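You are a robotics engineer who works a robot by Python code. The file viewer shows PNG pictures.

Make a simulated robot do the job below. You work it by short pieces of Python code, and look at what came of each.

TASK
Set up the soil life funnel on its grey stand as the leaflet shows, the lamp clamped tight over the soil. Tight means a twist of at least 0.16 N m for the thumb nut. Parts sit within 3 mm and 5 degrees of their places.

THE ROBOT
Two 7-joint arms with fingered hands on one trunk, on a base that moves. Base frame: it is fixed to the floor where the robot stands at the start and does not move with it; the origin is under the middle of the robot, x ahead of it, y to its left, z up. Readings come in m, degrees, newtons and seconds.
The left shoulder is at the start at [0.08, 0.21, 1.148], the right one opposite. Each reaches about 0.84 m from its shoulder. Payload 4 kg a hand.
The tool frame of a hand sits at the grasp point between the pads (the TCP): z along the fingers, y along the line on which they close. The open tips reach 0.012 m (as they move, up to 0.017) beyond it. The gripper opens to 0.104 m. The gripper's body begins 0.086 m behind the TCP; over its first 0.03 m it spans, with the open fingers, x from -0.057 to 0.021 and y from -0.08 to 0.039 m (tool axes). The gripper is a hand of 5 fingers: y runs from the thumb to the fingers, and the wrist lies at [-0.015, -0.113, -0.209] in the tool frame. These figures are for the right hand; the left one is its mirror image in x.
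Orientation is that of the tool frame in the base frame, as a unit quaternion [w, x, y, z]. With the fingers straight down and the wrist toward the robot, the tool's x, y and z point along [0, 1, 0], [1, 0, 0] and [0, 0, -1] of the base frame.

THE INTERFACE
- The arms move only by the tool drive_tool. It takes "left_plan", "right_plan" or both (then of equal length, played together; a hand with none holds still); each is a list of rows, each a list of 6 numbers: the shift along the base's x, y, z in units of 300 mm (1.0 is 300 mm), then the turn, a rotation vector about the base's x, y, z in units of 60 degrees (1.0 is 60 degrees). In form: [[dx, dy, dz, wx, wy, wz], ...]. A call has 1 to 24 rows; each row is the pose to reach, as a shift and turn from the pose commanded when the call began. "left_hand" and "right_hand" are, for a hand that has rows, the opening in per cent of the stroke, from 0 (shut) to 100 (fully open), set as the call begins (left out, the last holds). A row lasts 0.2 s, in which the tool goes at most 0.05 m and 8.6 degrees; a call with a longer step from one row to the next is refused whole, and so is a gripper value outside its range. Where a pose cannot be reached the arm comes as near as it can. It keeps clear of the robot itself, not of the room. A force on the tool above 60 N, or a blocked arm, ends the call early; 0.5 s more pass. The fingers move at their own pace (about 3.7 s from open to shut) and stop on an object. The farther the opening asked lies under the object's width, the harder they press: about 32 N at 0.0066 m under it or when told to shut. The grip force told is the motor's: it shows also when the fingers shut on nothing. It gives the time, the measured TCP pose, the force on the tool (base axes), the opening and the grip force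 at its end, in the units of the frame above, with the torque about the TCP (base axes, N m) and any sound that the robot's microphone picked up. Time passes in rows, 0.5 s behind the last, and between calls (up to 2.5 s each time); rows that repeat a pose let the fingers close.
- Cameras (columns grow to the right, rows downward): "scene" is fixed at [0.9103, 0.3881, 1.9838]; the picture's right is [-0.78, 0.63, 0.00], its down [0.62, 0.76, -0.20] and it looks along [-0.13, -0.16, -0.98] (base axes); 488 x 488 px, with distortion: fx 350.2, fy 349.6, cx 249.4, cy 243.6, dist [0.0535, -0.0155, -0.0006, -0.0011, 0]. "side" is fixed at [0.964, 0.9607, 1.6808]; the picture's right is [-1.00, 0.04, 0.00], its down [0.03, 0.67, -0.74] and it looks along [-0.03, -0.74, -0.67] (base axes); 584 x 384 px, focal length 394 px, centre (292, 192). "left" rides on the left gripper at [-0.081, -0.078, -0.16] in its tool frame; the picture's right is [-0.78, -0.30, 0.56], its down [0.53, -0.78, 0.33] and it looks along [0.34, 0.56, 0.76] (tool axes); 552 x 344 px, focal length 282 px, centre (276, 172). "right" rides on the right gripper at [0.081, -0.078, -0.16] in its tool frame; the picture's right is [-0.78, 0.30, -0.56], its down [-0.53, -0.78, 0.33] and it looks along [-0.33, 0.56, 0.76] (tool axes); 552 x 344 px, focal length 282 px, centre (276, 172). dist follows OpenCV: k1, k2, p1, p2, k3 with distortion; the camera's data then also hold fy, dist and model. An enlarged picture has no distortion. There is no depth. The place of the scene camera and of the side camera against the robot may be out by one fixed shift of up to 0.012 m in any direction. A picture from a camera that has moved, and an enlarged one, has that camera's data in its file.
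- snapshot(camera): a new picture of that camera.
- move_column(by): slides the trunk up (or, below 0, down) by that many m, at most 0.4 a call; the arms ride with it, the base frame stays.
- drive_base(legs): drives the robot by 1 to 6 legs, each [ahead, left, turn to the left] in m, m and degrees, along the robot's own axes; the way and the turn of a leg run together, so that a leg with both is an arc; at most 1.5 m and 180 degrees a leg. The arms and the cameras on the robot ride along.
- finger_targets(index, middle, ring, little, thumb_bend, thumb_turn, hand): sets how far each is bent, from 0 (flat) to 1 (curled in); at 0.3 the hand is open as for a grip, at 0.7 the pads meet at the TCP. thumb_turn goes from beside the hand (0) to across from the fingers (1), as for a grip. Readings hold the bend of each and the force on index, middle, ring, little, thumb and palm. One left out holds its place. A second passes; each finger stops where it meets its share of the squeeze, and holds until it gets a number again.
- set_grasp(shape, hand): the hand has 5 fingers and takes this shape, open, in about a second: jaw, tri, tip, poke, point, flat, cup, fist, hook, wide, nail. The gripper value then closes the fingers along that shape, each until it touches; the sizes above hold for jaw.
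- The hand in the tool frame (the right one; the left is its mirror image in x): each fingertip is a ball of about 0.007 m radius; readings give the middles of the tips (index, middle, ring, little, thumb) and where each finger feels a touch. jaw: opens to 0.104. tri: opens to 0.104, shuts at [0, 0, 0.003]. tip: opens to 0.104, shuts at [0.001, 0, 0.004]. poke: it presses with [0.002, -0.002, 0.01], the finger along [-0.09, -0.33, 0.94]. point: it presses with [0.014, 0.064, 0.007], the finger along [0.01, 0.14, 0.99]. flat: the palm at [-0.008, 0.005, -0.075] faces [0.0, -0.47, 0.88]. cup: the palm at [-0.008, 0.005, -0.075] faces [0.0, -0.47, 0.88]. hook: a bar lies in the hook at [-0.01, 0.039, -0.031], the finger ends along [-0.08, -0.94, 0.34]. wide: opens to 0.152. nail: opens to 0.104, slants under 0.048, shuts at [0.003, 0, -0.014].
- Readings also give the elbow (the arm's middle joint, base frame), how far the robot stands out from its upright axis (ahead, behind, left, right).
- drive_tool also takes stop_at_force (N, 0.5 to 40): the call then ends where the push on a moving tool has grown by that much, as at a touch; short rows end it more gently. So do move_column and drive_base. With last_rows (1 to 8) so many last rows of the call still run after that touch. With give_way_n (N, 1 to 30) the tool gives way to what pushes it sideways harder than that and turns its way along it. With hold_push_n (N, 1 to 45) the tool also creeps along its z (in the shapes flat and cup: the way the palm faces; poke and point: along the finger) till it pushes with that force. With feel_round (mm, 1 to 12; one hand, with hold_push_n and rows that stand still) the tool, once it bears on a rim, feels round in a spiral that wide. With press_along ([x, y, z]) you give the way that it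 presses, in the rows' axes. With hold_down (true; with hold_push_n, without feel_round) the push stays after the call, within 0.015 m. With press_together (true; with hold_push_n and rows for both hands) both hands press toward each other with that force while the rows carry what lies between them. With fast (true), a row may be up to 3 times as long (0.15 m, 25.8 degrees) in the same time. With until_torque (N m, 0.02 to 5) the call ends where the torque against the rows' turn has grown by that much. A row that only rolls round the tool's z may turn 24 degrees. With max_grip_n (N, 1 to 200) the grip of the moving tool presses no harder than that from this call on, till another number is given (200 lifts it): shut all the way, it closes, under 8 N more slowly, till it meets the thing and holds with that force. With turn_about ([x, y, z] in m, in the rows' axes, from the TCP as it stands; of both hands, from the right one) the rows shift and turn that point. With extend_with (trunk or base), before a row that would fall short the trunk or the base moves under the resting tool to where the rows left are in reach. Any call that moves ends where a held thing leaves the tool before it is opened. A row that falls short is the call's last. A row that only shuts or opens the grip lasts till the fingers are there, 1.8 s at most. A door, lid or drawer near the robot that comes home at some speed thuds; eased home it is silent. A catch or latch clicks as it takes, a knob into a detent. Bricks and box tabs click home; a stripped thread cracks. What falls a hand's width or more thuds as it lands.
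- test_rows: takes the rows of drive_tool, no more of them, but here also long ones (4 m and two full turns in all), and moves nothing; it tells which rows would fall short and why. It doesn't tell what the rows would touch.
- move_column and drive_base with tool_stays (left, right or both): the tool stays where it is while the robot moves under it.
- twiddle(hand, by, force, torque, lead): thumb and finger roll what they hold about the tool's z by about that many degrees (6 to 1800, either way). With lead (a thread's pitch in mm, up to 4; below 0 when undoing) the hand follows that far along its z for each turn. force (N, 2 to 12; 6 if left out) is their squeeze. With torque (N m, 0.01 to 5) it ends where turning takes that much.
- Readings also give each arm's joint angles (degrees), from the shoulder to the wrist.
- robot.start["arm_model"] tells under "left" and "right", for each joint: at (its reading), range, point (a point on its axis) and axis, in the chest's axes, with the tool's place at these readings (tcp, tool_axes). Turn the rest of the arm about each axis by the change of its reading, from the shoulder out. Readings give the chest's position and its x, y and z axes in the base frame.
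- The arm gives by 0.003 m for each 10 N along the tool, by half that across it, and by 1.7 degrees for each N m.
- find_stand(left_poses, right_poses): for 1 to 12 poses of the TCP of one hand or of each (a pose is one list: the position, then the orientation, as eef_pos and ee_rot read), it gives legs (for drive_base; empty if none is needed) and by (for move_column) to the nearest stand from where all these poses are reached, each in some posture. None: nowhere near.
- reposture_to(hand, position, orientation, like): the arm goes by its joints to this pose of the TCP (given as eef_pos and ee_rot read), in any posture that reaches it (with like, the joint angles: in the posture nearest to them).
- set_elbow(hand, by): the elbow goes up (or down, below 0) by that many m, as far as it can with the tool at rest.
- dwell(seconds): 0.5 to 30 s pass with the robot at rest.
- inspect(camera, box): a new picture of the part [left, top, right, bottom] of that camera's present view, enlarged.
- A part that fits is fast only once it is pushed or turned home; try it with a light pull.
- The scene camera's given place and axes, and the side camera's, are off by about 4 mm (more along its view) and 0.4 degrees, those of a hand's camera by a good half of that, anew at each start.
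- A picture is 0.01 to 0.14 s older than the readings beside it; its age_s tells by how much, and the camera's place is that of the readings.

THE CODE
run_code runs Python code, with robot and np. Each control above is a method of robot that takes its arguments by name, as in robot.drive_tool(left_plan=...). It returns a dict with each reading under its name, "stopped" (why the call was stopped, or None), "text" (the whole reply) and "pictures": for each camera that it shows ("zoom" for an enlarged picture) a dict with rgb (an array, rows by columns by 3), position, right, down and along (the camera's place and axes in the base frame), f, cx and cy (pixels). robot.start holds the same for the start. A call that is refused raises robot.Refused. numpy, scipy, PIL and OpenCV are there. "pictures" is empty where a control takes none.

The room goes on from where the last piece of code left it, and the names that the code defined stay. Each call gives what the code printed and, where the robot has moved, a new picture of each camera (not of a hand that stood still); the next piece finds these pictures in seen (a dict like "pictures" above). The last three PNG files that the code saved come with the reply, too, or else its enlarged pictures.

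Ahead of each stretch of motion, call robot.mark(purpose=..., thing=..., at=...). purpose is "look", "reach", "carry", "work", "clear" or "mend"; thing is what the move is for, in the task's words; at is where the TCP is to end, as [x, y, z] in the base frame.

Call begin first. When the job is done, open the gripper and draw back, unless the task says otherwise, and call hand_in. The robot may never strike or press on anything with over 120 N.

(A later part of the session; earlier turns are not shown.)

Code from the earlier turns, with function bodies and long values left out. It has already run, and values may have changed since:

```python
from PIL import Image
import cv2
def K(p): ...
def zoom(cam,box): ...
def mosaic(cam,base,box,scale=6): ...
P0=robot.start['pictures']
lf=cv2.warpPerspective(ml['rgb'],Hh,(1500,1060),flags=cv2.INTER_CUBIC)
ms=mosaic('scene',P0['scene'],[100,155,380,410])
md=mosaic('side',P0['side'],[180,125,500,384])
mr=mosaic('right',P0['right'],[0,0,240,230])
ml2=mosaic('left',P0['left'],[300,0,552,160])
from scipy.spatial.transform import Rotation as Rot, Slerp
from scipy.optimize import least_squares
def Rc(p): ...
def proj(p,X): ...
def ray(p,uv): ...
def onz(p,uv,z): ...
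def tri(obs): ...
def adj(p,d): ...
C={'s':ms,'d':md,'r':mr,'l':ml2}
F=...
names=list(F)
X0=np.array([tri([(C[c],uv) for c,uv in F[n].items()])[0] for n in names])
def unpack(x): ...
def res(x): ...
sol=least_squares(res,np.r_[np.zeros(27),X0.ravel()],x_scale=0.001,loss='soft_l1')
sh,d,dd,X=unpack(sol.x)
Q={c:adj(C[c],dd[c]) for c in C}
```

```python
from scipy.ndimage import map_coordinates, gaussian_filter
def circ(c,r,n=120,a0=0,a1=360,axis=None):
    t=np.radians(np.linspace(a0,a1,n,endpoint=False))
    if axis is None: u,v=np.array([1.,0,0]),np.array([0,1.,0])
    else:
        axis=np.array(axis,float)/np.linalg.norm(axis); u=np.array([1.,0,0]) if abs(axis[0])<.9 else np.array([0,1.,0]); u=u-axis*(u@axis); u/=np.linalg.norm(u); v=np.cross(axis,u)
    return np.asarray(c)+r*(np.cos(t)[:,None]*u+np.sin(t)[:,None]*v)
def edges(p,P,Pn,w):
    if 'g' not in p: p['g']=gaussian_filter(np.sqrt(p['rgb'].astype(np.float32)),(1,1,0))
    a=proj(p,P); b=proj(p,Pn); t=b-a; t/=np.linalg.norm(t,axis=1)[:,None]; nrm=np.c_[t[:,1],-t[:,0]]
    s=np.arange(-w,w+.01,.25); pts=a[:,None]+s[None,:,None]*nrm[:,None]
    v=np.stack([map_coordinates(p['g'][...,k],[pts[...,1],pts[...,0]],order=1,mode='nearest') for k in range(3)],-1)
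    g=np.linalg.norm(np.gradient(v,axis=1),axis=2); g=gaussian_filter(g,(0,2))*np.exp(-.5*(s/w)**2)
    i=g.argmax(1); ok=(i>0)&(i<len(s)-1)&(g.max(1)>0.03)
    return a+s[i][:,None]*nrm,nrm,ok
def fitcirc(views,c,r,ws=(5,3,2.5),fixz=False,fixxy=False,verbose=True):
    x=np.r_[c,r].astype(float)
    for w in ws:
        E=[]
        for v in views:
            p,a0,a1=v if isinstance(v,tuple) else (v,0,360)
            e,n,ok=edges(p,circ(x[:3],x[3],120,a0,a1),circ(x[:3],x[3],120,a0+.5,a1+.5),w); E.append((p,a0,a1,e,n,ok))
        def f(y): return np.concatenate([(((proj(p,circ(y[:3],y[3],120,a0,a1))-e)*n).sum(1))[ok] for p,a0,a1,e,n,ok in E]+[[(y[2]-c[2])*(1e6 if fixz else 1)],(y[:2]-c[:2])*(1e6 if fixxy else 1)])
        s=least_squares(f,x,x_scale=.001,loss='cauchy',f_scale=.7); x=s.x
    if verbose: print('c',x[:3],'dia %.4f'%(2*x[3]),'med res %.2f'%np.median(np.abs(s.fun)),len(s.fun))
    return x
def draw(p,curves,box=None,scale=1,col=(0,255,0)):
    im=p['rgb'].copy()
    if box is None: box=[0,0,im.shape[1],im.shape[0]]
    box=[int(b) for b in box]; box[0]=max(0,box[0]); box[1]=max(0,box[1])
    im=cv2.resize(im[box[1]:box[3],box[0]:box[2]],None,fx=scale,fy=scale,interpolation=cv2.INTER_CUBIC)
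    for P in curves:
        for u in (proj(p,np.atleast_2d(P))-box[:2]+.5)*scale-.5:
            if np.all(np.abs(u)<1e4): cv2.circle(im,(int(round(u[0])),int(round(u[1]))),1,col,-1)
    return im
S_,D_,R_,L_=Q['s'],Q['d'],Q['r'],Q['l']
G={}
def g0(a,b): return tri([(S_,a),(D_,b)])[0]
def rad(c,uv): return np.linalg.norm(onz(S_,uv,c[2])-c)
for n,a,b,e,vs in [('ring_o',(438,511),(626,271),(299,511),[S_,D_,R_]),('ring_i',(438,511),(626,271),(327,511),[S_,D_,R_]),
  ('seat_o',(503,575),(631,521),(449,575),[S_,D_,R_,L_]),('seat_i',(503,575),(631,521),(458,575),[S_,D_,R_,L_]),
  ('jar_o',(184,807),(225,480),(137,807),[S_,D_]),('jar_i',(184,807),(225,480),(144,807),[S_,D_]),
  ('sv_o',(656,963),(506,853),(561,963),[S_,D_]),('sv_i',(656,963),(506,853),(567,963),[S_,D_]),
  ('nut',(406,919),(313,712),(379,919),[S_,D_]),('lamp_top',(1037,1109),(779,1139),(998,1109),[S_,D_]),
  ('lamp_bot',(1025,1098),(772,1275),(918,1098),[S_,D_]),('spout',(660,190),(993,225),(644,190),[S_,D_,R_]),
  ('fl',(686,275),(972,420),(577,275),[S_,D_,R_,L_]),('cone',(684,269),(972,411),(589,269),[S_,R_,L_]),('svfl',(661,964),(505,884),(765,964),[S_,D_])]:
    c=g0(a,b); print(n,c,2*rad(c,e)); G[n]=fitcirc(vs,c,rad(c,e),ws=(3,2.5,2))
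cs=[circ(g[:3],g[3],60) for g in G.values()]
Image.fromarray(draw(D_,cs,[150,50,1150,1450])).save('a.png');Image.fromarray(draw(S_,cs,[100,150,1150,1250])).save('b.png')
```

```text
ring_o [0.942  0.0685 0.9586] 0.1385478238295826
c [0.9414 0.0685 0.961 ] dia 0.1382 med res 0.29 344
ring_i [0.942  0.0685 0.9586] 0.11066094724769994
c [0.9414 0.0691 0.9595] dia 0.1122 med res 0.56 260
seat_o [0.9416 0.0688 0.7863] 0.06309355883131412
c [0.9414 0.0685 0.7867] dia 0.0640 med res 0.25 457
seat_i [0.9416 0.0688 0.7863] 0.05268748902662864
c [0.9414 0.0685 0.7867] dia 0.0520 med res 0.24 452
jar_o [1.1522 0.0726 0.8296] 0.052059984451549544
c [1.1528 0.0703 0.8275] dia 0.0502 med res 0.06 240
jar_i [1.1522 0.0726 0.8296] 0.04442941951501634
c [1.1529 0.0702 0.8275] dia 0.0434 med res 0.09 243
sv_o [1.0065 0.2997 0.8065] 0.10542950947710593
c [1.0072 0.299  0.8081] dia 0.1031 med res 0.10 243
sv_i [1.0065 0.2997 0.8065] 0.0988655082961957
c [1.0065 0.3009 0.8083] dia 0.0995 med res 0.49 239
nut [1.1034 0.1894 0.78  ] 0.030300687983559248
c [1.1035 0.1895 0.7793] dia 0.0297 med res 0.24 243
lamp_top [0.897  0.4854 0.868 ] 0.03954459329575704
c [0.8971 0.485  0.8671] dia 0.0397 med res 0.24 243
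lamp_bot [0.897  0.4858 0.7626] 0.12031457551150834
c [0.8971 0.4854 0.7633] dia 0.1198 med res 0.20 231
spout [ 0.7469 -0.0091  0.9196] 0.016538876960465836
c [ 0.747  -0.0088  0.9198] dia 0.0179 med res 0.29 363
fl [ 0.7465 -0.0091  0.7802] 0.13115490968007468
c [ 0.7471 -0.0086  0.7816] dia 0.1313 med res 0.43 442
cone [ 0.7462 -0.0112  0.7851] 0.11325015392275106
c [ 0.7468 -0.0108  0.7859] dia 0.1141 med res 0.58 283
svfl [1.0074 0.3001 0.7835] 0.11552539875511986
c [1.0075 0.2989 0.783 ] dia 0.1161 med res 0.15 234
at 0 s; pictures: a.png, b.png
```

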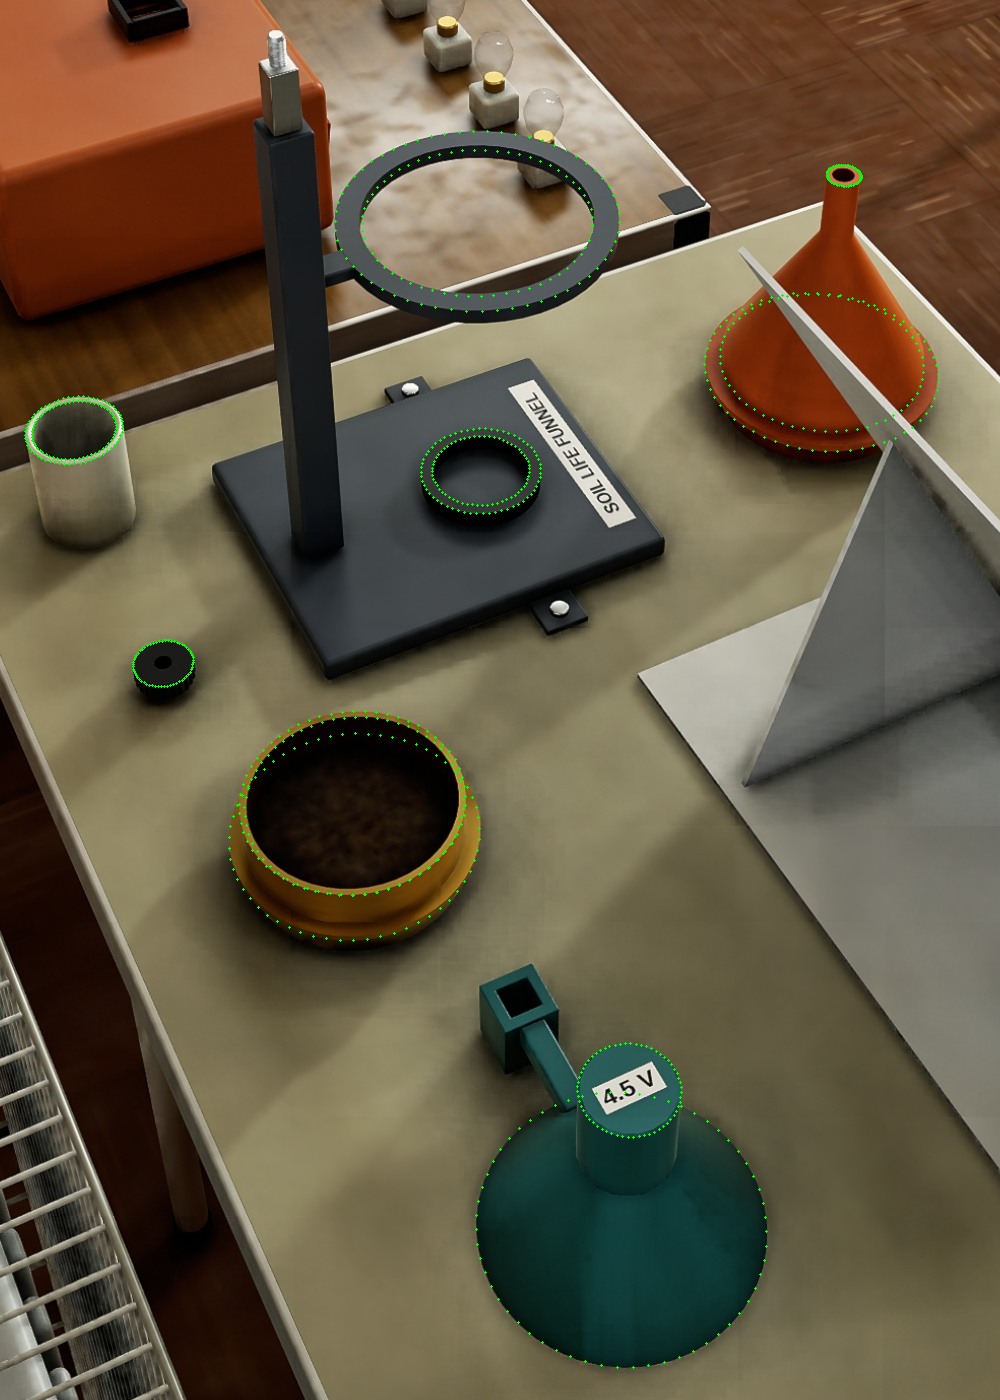

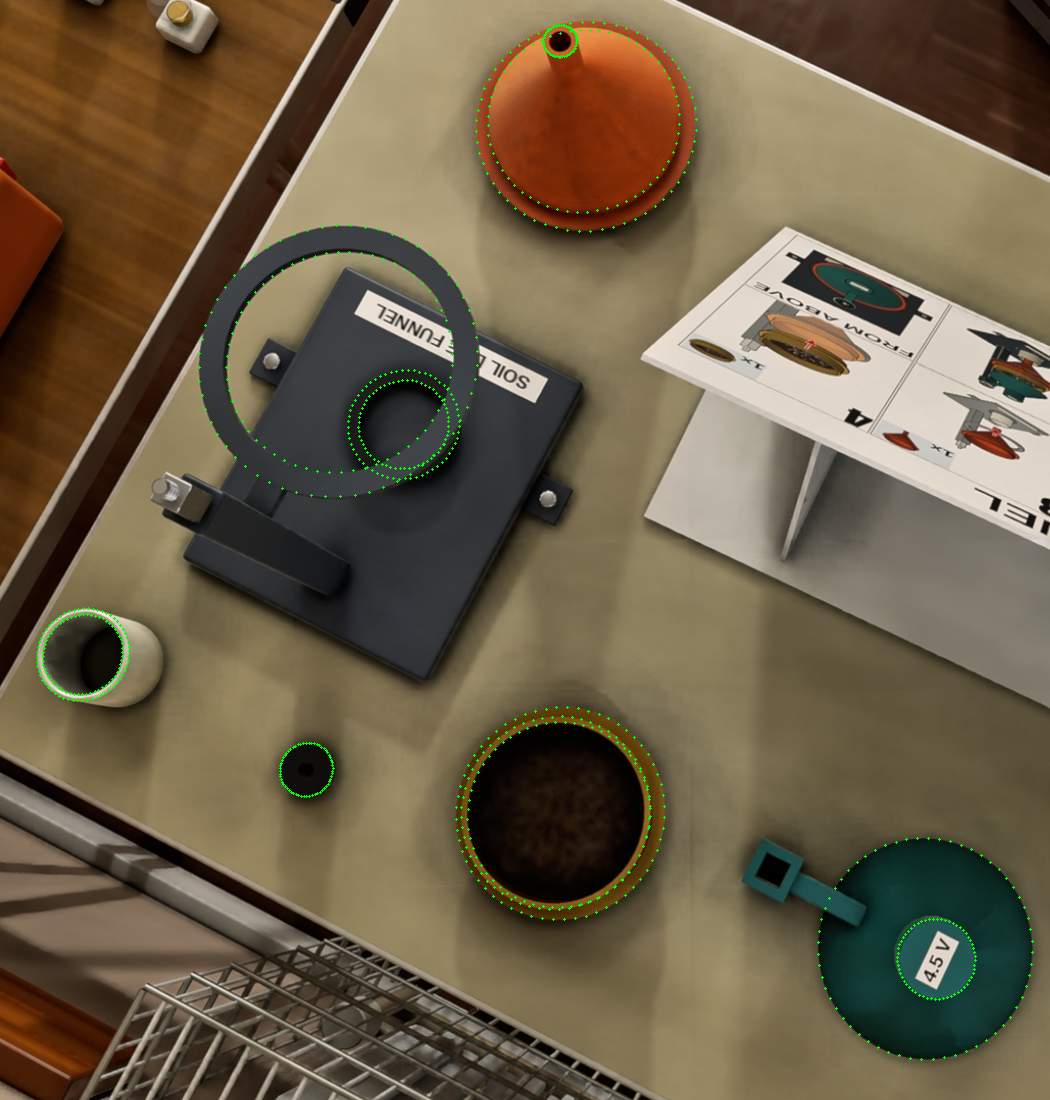

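```python
def crop(p,box,s): return draw(p,[],box,s)
def tile(ims,cols):
    h=max(i.shape[0] for i in ims); w=max(i.shape[1] for i in ims); rows=(len(ims)+cols-1)//cols
    o=np.zeros((h*rows,w*cols,3),np.uint8)
    for k,i in enumerate(ims): o[k//cols*h:k//cols*h+i.shape[0],k%cols*w:k%cols*w+i.shape[1]]=i
    return o
def save(im,n='a.png'): Image.fromarray(im).save(n)
def gam(im,g=.6): return (255*(im/255.)**g).astype(np.uint8)
save(gam(tile([crop(D_,[360,70,500,210],4),crop(S_,[220,580,360,720],4),crop(D_,[600,1000,740,1140],4),crop(S_,[820,960,960,1100],4),crop(D_,[245,650,385,790],4),crop(S_,[130,740,270,880],4)],3)))
save(cv2.resize(lf[575:1035,745:1465],None,fx=2.3,fy=2.3,interpolation=cv2.INTER_CUBIC),'b.png')
save(cv2.resize(lf[105:570,745:1465],None,fx=2.3,fy=2.3,interpolation=cv2.INTER_CUBIC),'c.png')
```

```text
at 0 s; pictures: a.png, b.png, c.png
```

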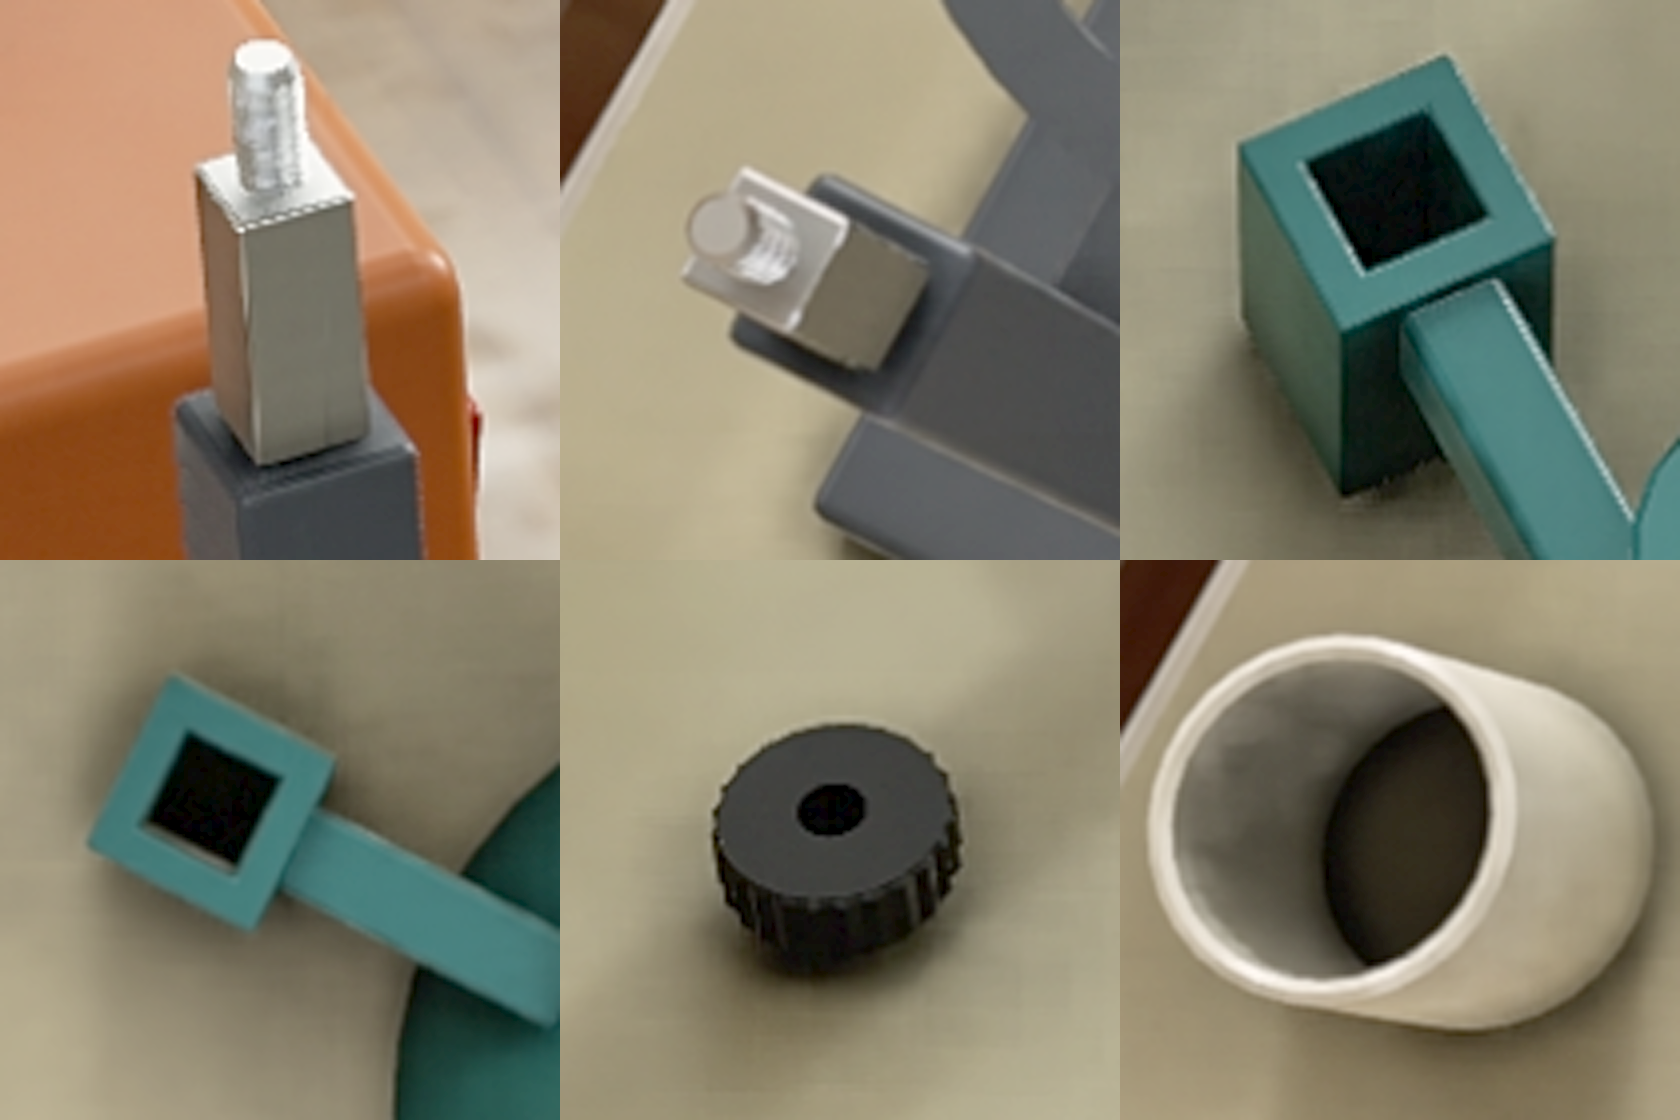

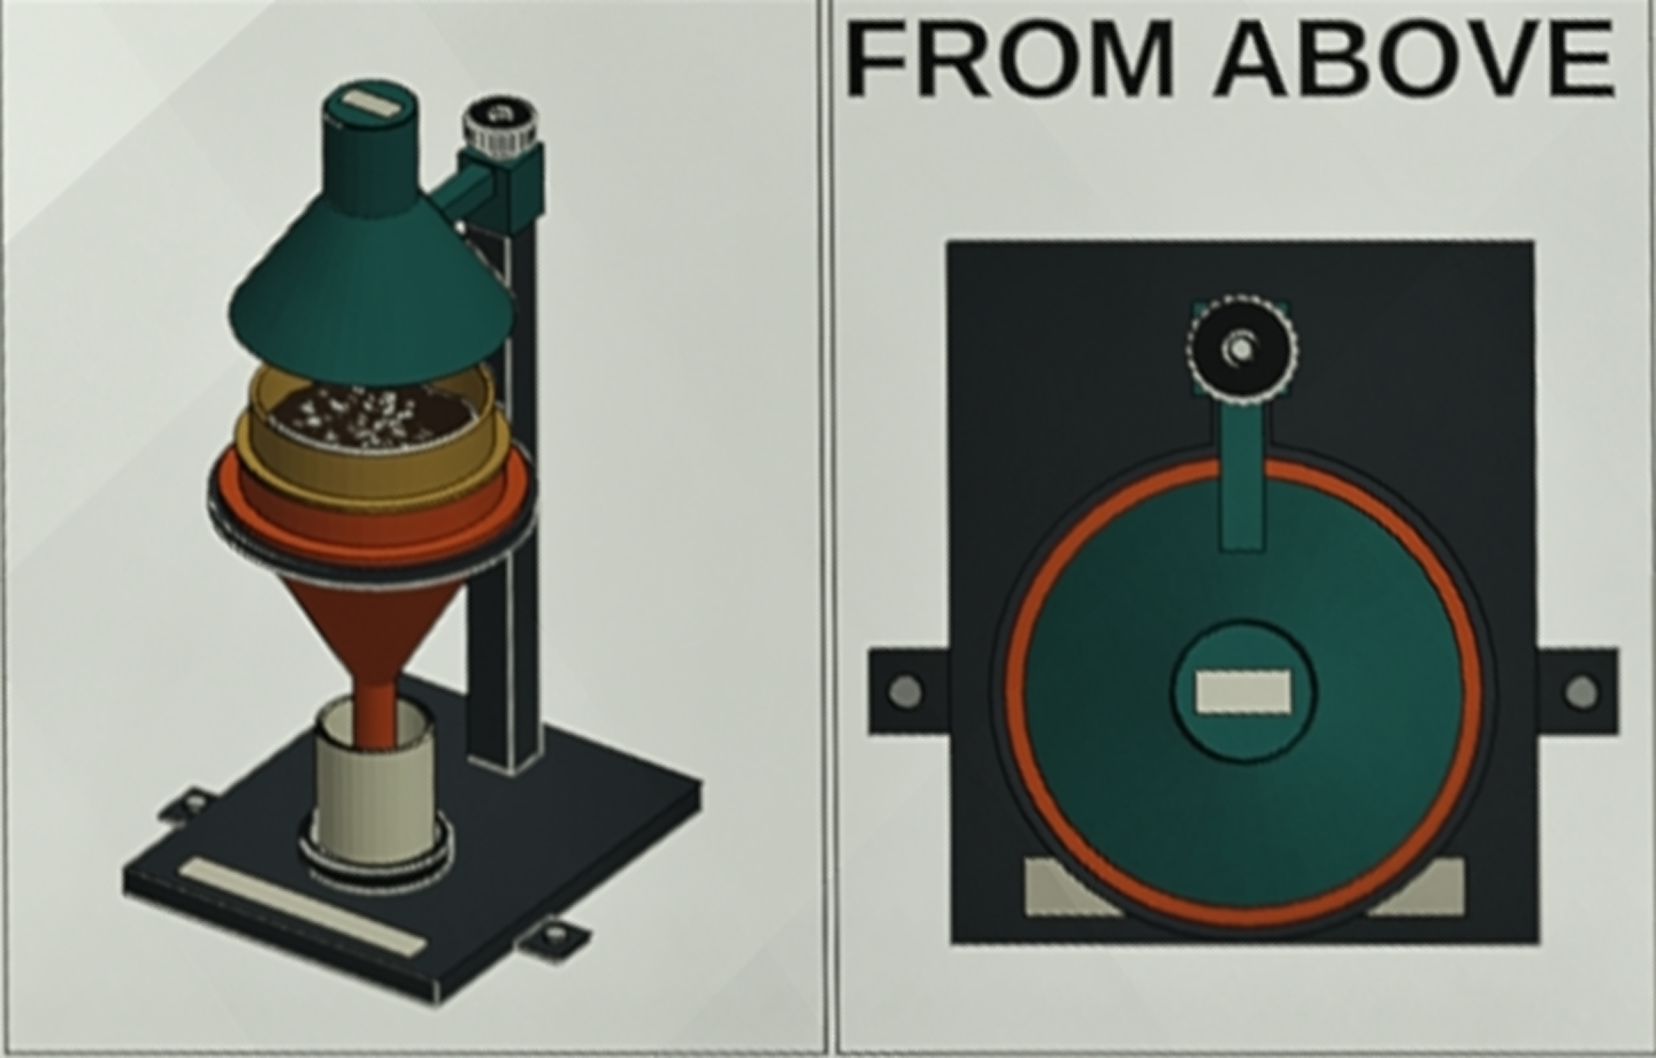

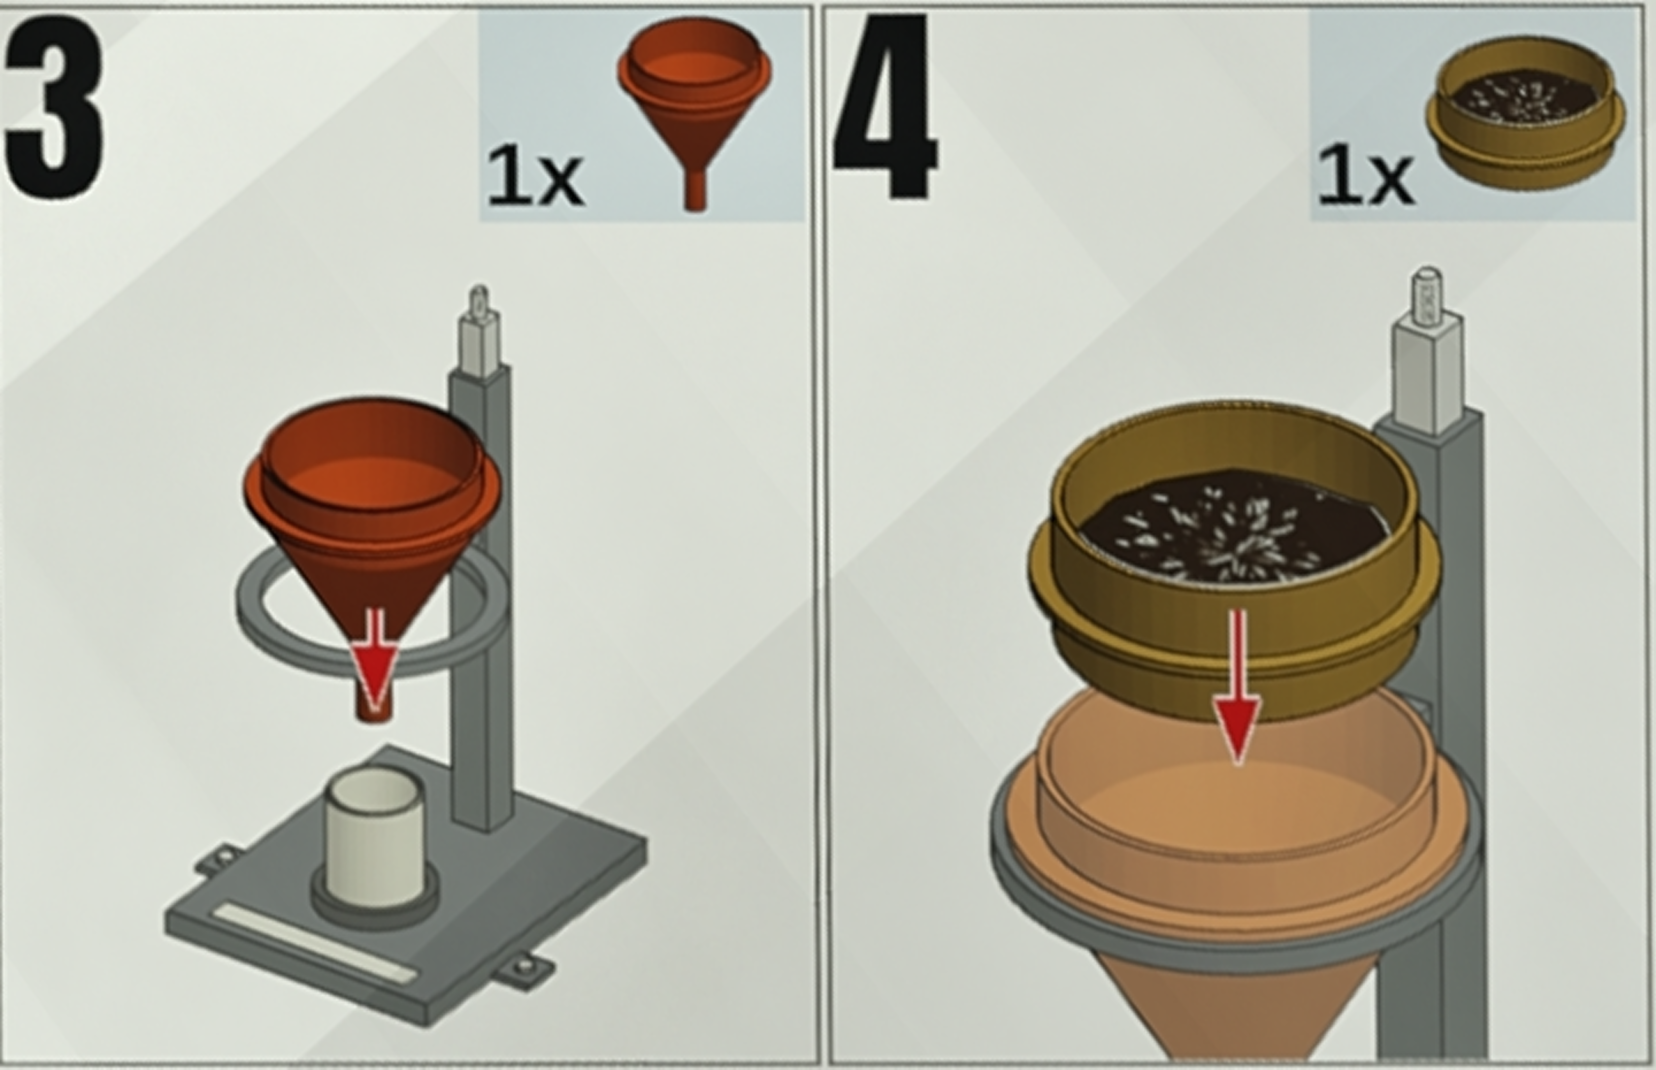

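```python
def fixcam(p,c): return adj(p,dd[c])
a=fixcam(mosaic('scene',P0['scene'],[150,0,488,260],4),'s'); b=fixcam(mosaic('side',P0['side'],[360,0,584,384],4),'d'); c=fixcam(mosaic('right',P0['right'],[0,0,552,344],3),'r')
RS,RD,RR=a,b,c
save(gam(a['rgb']));save(gam(b['rgb']),'b.png');save(gam(c['rgb']),'c.png')
def cp(uv,box,s,off=(0,0)): return ((uv[0]-off[0]+.5)/s-.5+box[0],(uv[1]-off[1]+.5)/s-.5+box[1])
for n,d_,s_ in [('stud',(264,56),(717,226)),('ten1',(243,232),(794,328)),('ten2',(355,198),(848,220)),('ten3',(196,168),(682,275)),('sh1',(257,465),(872,373)),('sh2',(367,435),(928,265)),('post1',(242,500),(888,415)),('post2',(417,448),(975,248))]:
    print(n,*tri([(D_,cp(d_,[360,70],4)),(S_,cp(s_,[220,580],4,(560,0)))]))
for n,d_,s_ in [('o1',(1238,148),(88,846)),('o2',(1449,54),(175,673)),('o3',(1556,238),(337,757)),('o4',(1341,334),(250,932)),('i1',(1303,163),(142,824)),('i2',(1427,109),(189,728)),('i3',(1490,217),(284,776)),('i4',(1366,272),(236,871))]:
    print(n,*tri([(D_,cp(d_,[600,1000],4,(1120,0))),(S_,cp(s_,[820,960],4,(0,560)))]))
```

```text
stud [1.0285 0.1076 1.098 ] [array([-0., -0.]), array([ 0., -0.])]
ten1 [1.0313 0.1165 1.0811] [array([0.8, 0.1]), array([-0.7,  0.4])]
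ten2 [1.0196 0.1107 1.0812] [array([0.1, 0. ]), array([-0.1,  0.1])]
ten3 [1.0371 0.1041 1.081 ] [array([0.3, 0. ]), array([-0.3,  0.2])]
sh1 [1.032  0.1165 1.0495] [array([0.7, 0.1]), array([-0.6,  0.4])]
sh2 [1.02   0.1104 1.0487] [array([0.6, 0.1]), array([-0.5,  0.4])]
post1 [1.0336 0.1211 1.0482] [array([0.7, 0.1]), array([-0.6,  0.4])]
post2 [1.0147 0.112  1.0479] [array([0.1, 0. ]), array([-0.1,  0.1])]
o1 [0.9523 0.3922 0.7968] [array([0.1, 0. ]), array([-0.1,  0. ])]
o2 [0.9288 0.3818 0.7972] [array([0.7, 0. ]), array([-0.5,  0.3])]
o3 [0.9185 0.4047 0.7965] [array([0.3, 0. ]), array([-0.2,  0.2])]
o4 [0.9423 0.4152 0.7965] [array([-0.3, -0. ]), array([ 0.2, -0.1])]
i1 [0.9451 0.3946 0.7971] [array([0.8, 0. ]), array([-0.5,  0.4])]
i2 [0.9317 0.3888 0.7975] [array([0.2, 0. ]), array([-0.1,  0.1])]
i3 [0.9256 0.402  0.7969] [array([0., 0.]), array([-0.,  0.])]
i4 [0.939  0.4077 0.7962] [array([0.5, 0. ]), array([-0.3,  0.2])]
at 0 s; pictures: a.png, b.png, c.png
```

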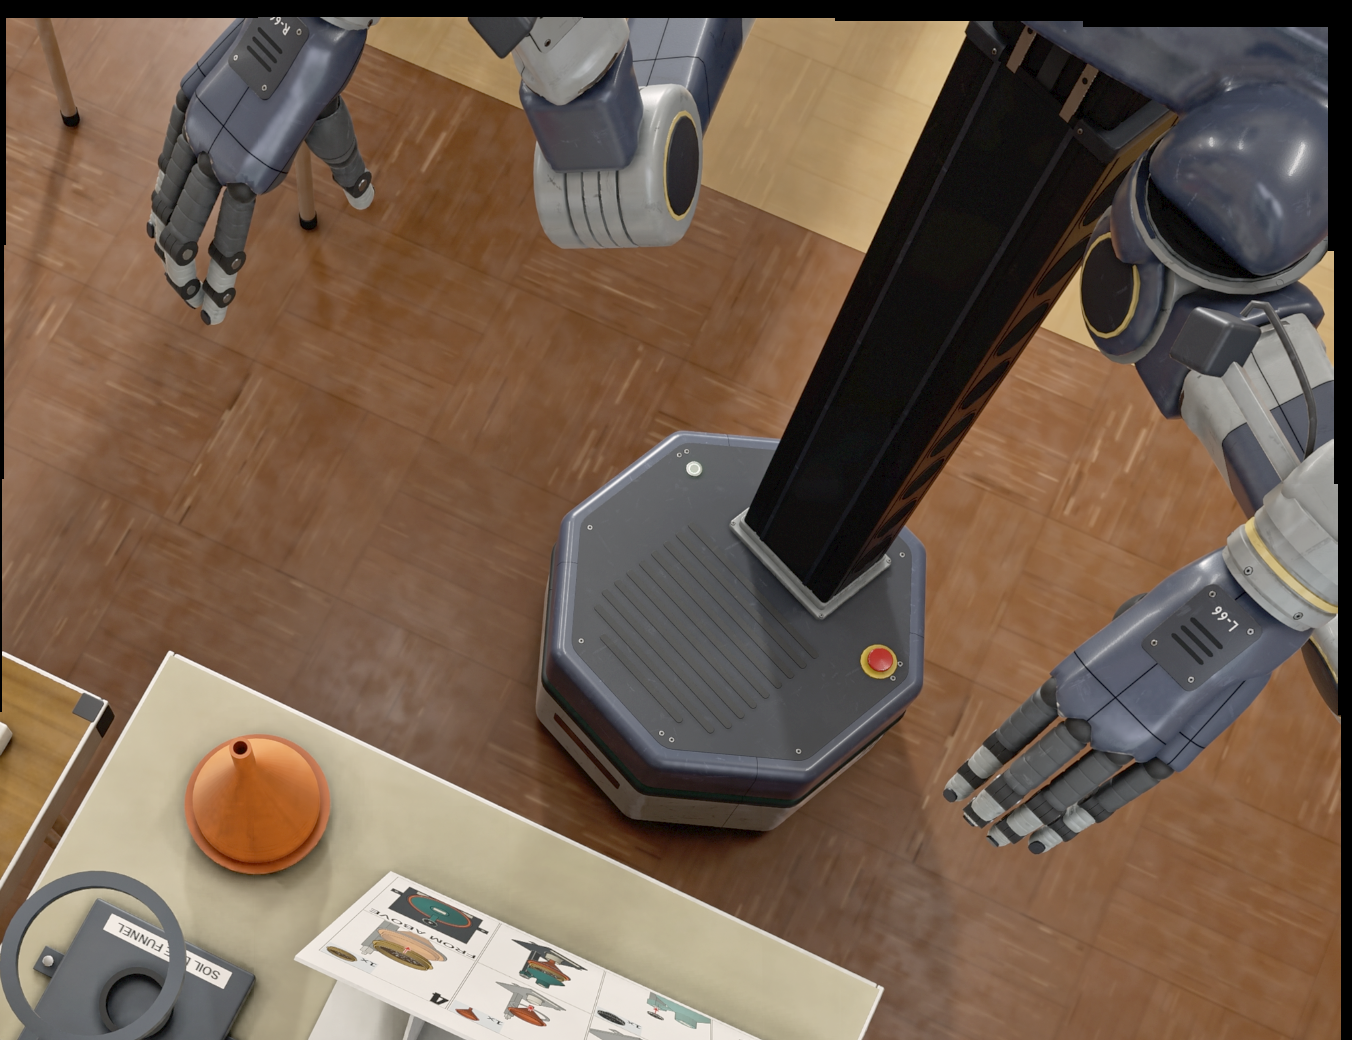

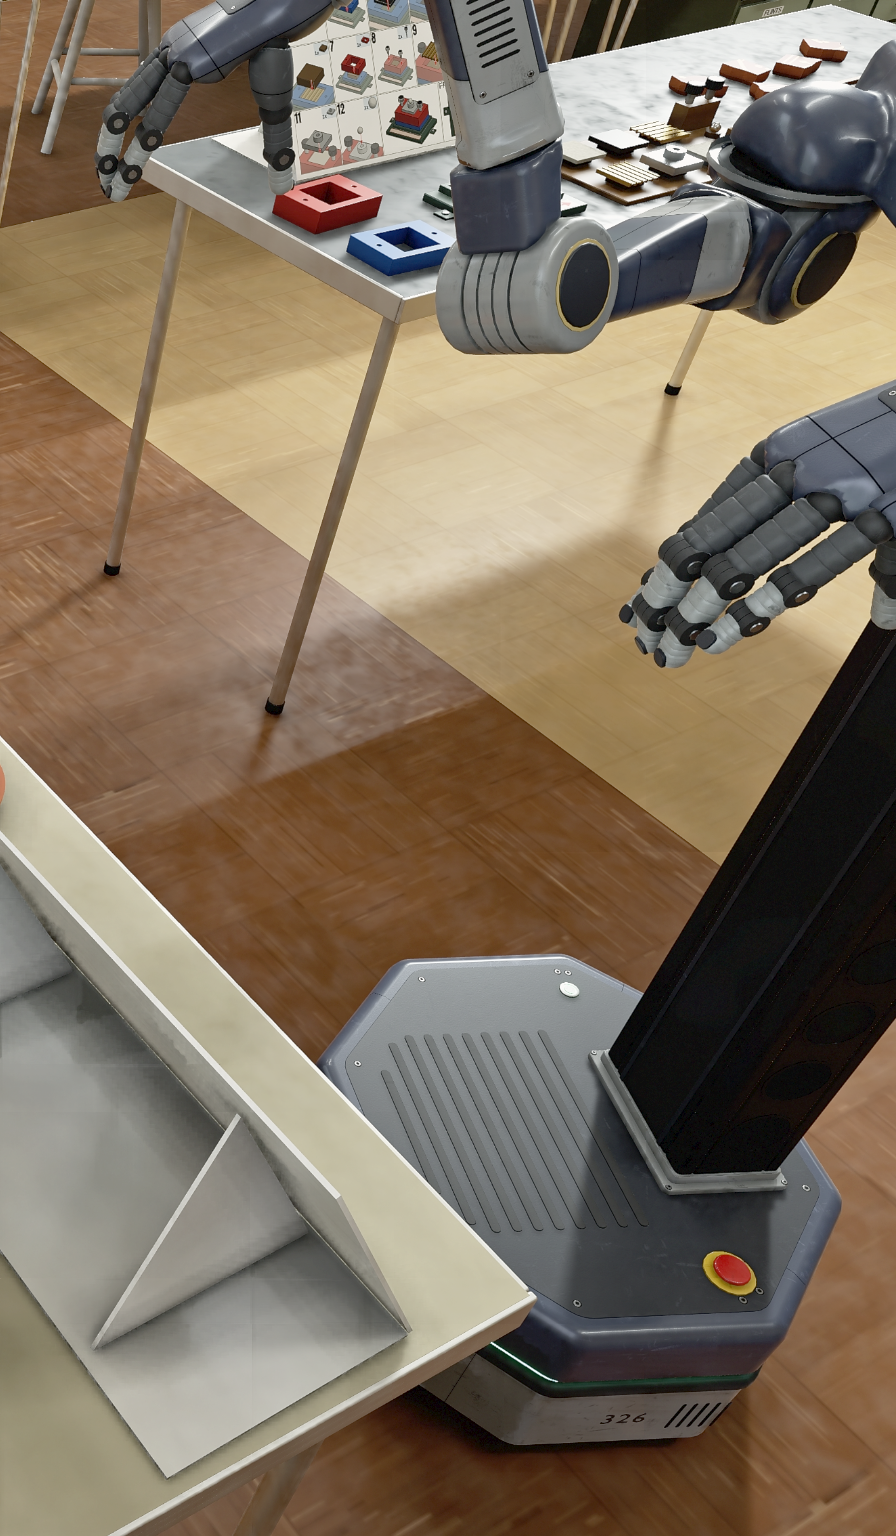

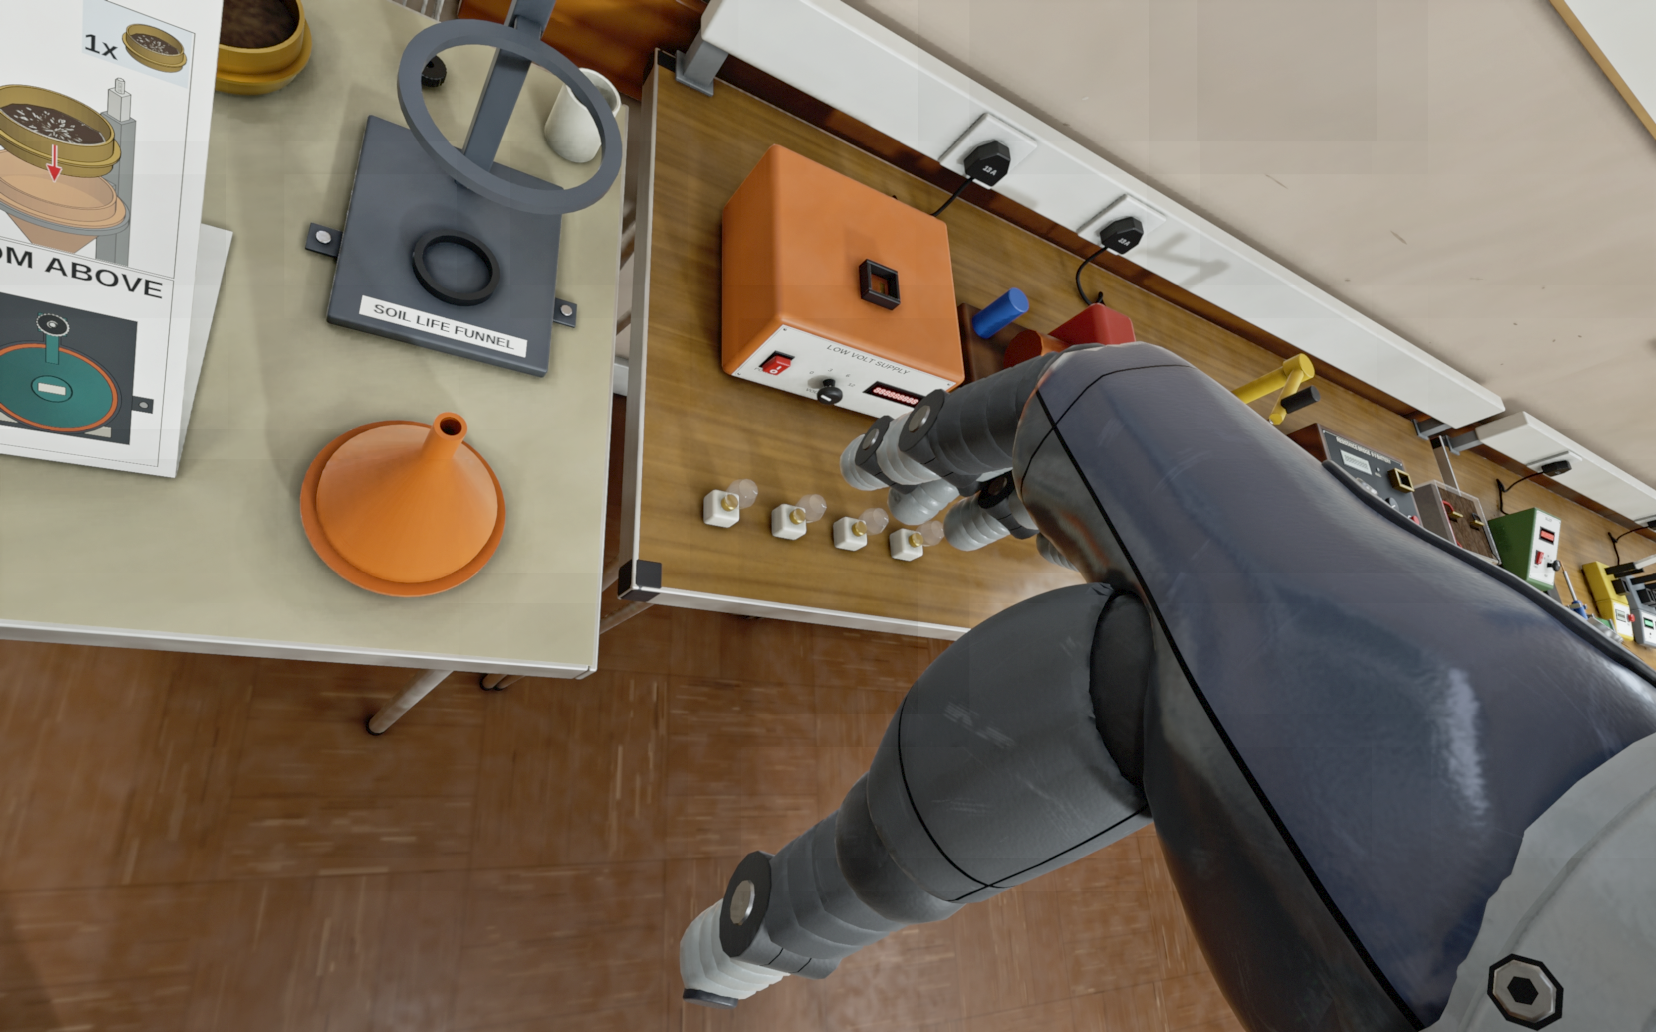

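```python
O=np.array([0.9414,0.0685,0]); PSI=np.radians(24.2)
U=np.array([np.cos(PSI),np.sin(PSI),0]);V=np.array([-np.sin(PSI),np.cos(PSI),0]);Z=np.array([0,0,1.])
RT=np.array([U,V,Z]).T
def W(u,v,z): return O+u*U+v*V+z*Z
def T(p): return (np.asarray(p)-O)@RT
print('psu',T(tri([(D_,(153,228)),(RR,(776,148))])[0]),T(tri([(D_,(473,135)),(RR,(780,320))])[0]))
print('psu r',T(onz(RR,(948,212),.87)),T(onz(RR,(963,380),.87)))
print('bulb',T(tri([(D_,(694,160)),(RR,(742,492))])[0]),T(tri([(D_,(643,103)),(RR,(812,507))])[0]))
print('bench corner',T(tri([(D_,(858,257)),(RR,(636,592))])[0]))
print('leg',T(onz(RR,(375,727),0.01)),T(onz(RR,(490,683),0.01)))
LL=fixcam(P0['left'],'l'); print('legL',T(onz(LL,(427,277),0.01)))
for uv in [(540,720),(630,820),(770,830)]: print('base',onz(RS,uv,0.03))
print('estop',tri([(RS,(880,659)),(RD,(733,1268))])[0],'col',tri([(RS,(822,614)),(RD,(668,1187))])[0])
for n in G: print(n,T(G[n][:3]))
print('trunking',T(onz(RR,(695,85),.765)))
AM=robot.start['arm_model']
def rotm(a,t):
    Kx=np.array([[0,-a[2],a[1]],[a[2],0,-a[0]],[-a[1],a[0],0]]); return np.eye(3)+np.sin(t)*Kx+(1-np.cos(t))*Kx@Kx
MOD={h:dict(at=np.array(AM[h]['at']),rg=np.array(AM[h]['range']),pt=np.array(AM[h]['point']),ax=np.array(AM[h]['axis'])/np.linalg.norm(AM[h]['axis'],axis=1)[:,None],tcp=np.array(AM[h]['tcp']),R=Rot.from_matrix(np.array(AM[h]['tool_axes']).T).as_matrix()) for h in AM}
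def fk(h,q):
    m=MOD[h]; R=np.eye(3); t=np.zeros(3); pts=[];axs=[]
    for i in range(7):
        pts.append(R@m['pt'][i]+t); axs.append(R@m['ax'][i])
        Ri=rotm(m['ax'][i],np.radians(q[i]-m['at'][i])); t=t+R@(m['pt'][i]-Ri@m['pt'][i]); R=R@Ri
    return R@m['tcp']+t,R@m['R'],np.array(pts),np.array(axs)
for h in MOD:
    p,R,pts,axs=fk(h,np.zeros(7)); print(h,p,R,pts,axs,sep='\n')
r=robot.test_rows(right_plan=[[0,0,-.5,0,0,0]]); print(r)
```

```text
psu [ 0.1736 -0.2469  0.873 ] [-0.0197 -0.2465  0.8733]
psu r [ 0.2    -0.4692  0.87  ] [-0.015  -0.4616  0.87  ]
bulb [-0.1607 -0.2393  0.8139] [-0.1606 -0.311   0.812 ]
bench corner [-0.2421 -0.1712  0.7563]
leg [-0.2547 -0.0762  0.01  ] [-0.1819 -0.2276  0.01  ]
legL [-0.2533  0.5247  0.01  ]
base [ 0.245  -0.0941  0.03  ]
base [0.2447 0.1066 0.03  ]
base [0.0979 0.2471 0.03  ]
estop [-0.0779  0.1825  0.2617] col [-0.0634  0.0861  0.2571]
ring_o [-0.    -0.     0.961]
ring_i [0.0002 0.0005 0.9595]
seat_o [-0.      0.      0.7867]
seat_i [-0.      0.      0.7867]
jar_o [ 0.1936 -0.085   0.8275]
jar_i [ 0.1936 -0.0851  0.8275]
sv_o [0.1545 0.1833 0.8081]
sv_i [0.1546 0.1853 0.8083]
nut [0.1975 0.0439 0.7793]
lamp_top [0.1303 0.3981 0.8671]
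lamp_bot [0.1305 0.3984 0.7633]
spout [-0.209   0.0092  0.9198]
fl [-0.2089  0.0093  0.7816]
cone [-0.21    0.0074  0.7859]
svfl [0.1548 0.1831 0.783 ]
trunking [ 0.3379 -0.212   0.765 ]
left
[ 0.0438  0.1946 -0.8349]
[[ 0.0002  0.8003 -0.5996]
 [ 1.      0.0006  0.0012]
 [ 0.0014 -0.5996 -0.8003]]
[[ 0.0766  0.2083  0.0706]
 [ 0.0768  0.2084  0.0006]
 [ 0.077   0.2085 -0.0894]
 [ 0.0577  0.2088 -0.2995]
 [ 0.0779  0.209  -0.3954]
 [ 0.0785  0.2092 -0.5994]
 [ 0.0787  0.2093 -0.6695]]
[[-0.0028 -0.0014  1.    ]
 [-0.     -1.     -0.0014]
 [-0.0028 -0.0014  1.    ]
 [-0.0001 -1.     -0.0013]
 [-0.0028 -0.0014  1.    ]
 [-0.0001 -1.     -0.0014]
 [-0.0027 -0.0014  1.    ]]
right
[ 0.0439 -0.1954 -0.8355]
[[-0.      0.8003 -0.5996]
 [ 1.      0.0009  0.0012]
 [ 0.0015 -0.5996 -0.8003]]
[[ 0.0766 -0.2117  0.07  ]
 [ 0.0768 -0.2116 -0.    ]
 [ 0.0771 -0.2115 -0.09  ]
 [ 0.0577 -0.2112 -0.3001]
 [ 0.078  -0.2111 -0.396 ]
 [ 0.0785 -0.2107 -0.6   ]
 [ 0.0787 -0.2106 -0.67  ]]
[[ 0.0028  0.0014 -1.    ]
 [ 0.     -1.     -0.0014]
 [ 0.0028  0.0014 -1.    ]
 [ 0.     -1.     -0.0014]
 [ 0.0028  0.0014 -1.    ]
 [-0.     -1.     -0.0014]
 [ 0.0028  0.0015 -1.    ]]
{'stopped': None, 'text': 'every row is in reach\nright fingertips at the last pose, as now bent (base frame): [[0.636, -0.118, 1.087], [0.637, -0.135, 1.086], [0.637, -0.152, 1.09], [0.635, -0.167, 1.109], [0.519, -0.124, 1.088]]', 'every row is in reach': '', 'right fingertips at the last pose, as now bent (base frame)': [[0.636, -0.118, 1.087], [0.637, -0.135, 1.086], [0.637, -0.152, 1.09], [0.635, -0.167, 1.109], [0.519, -0.124, 1.088]], 'pictures': {}}
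at 0 s; pictures: scene, side
```

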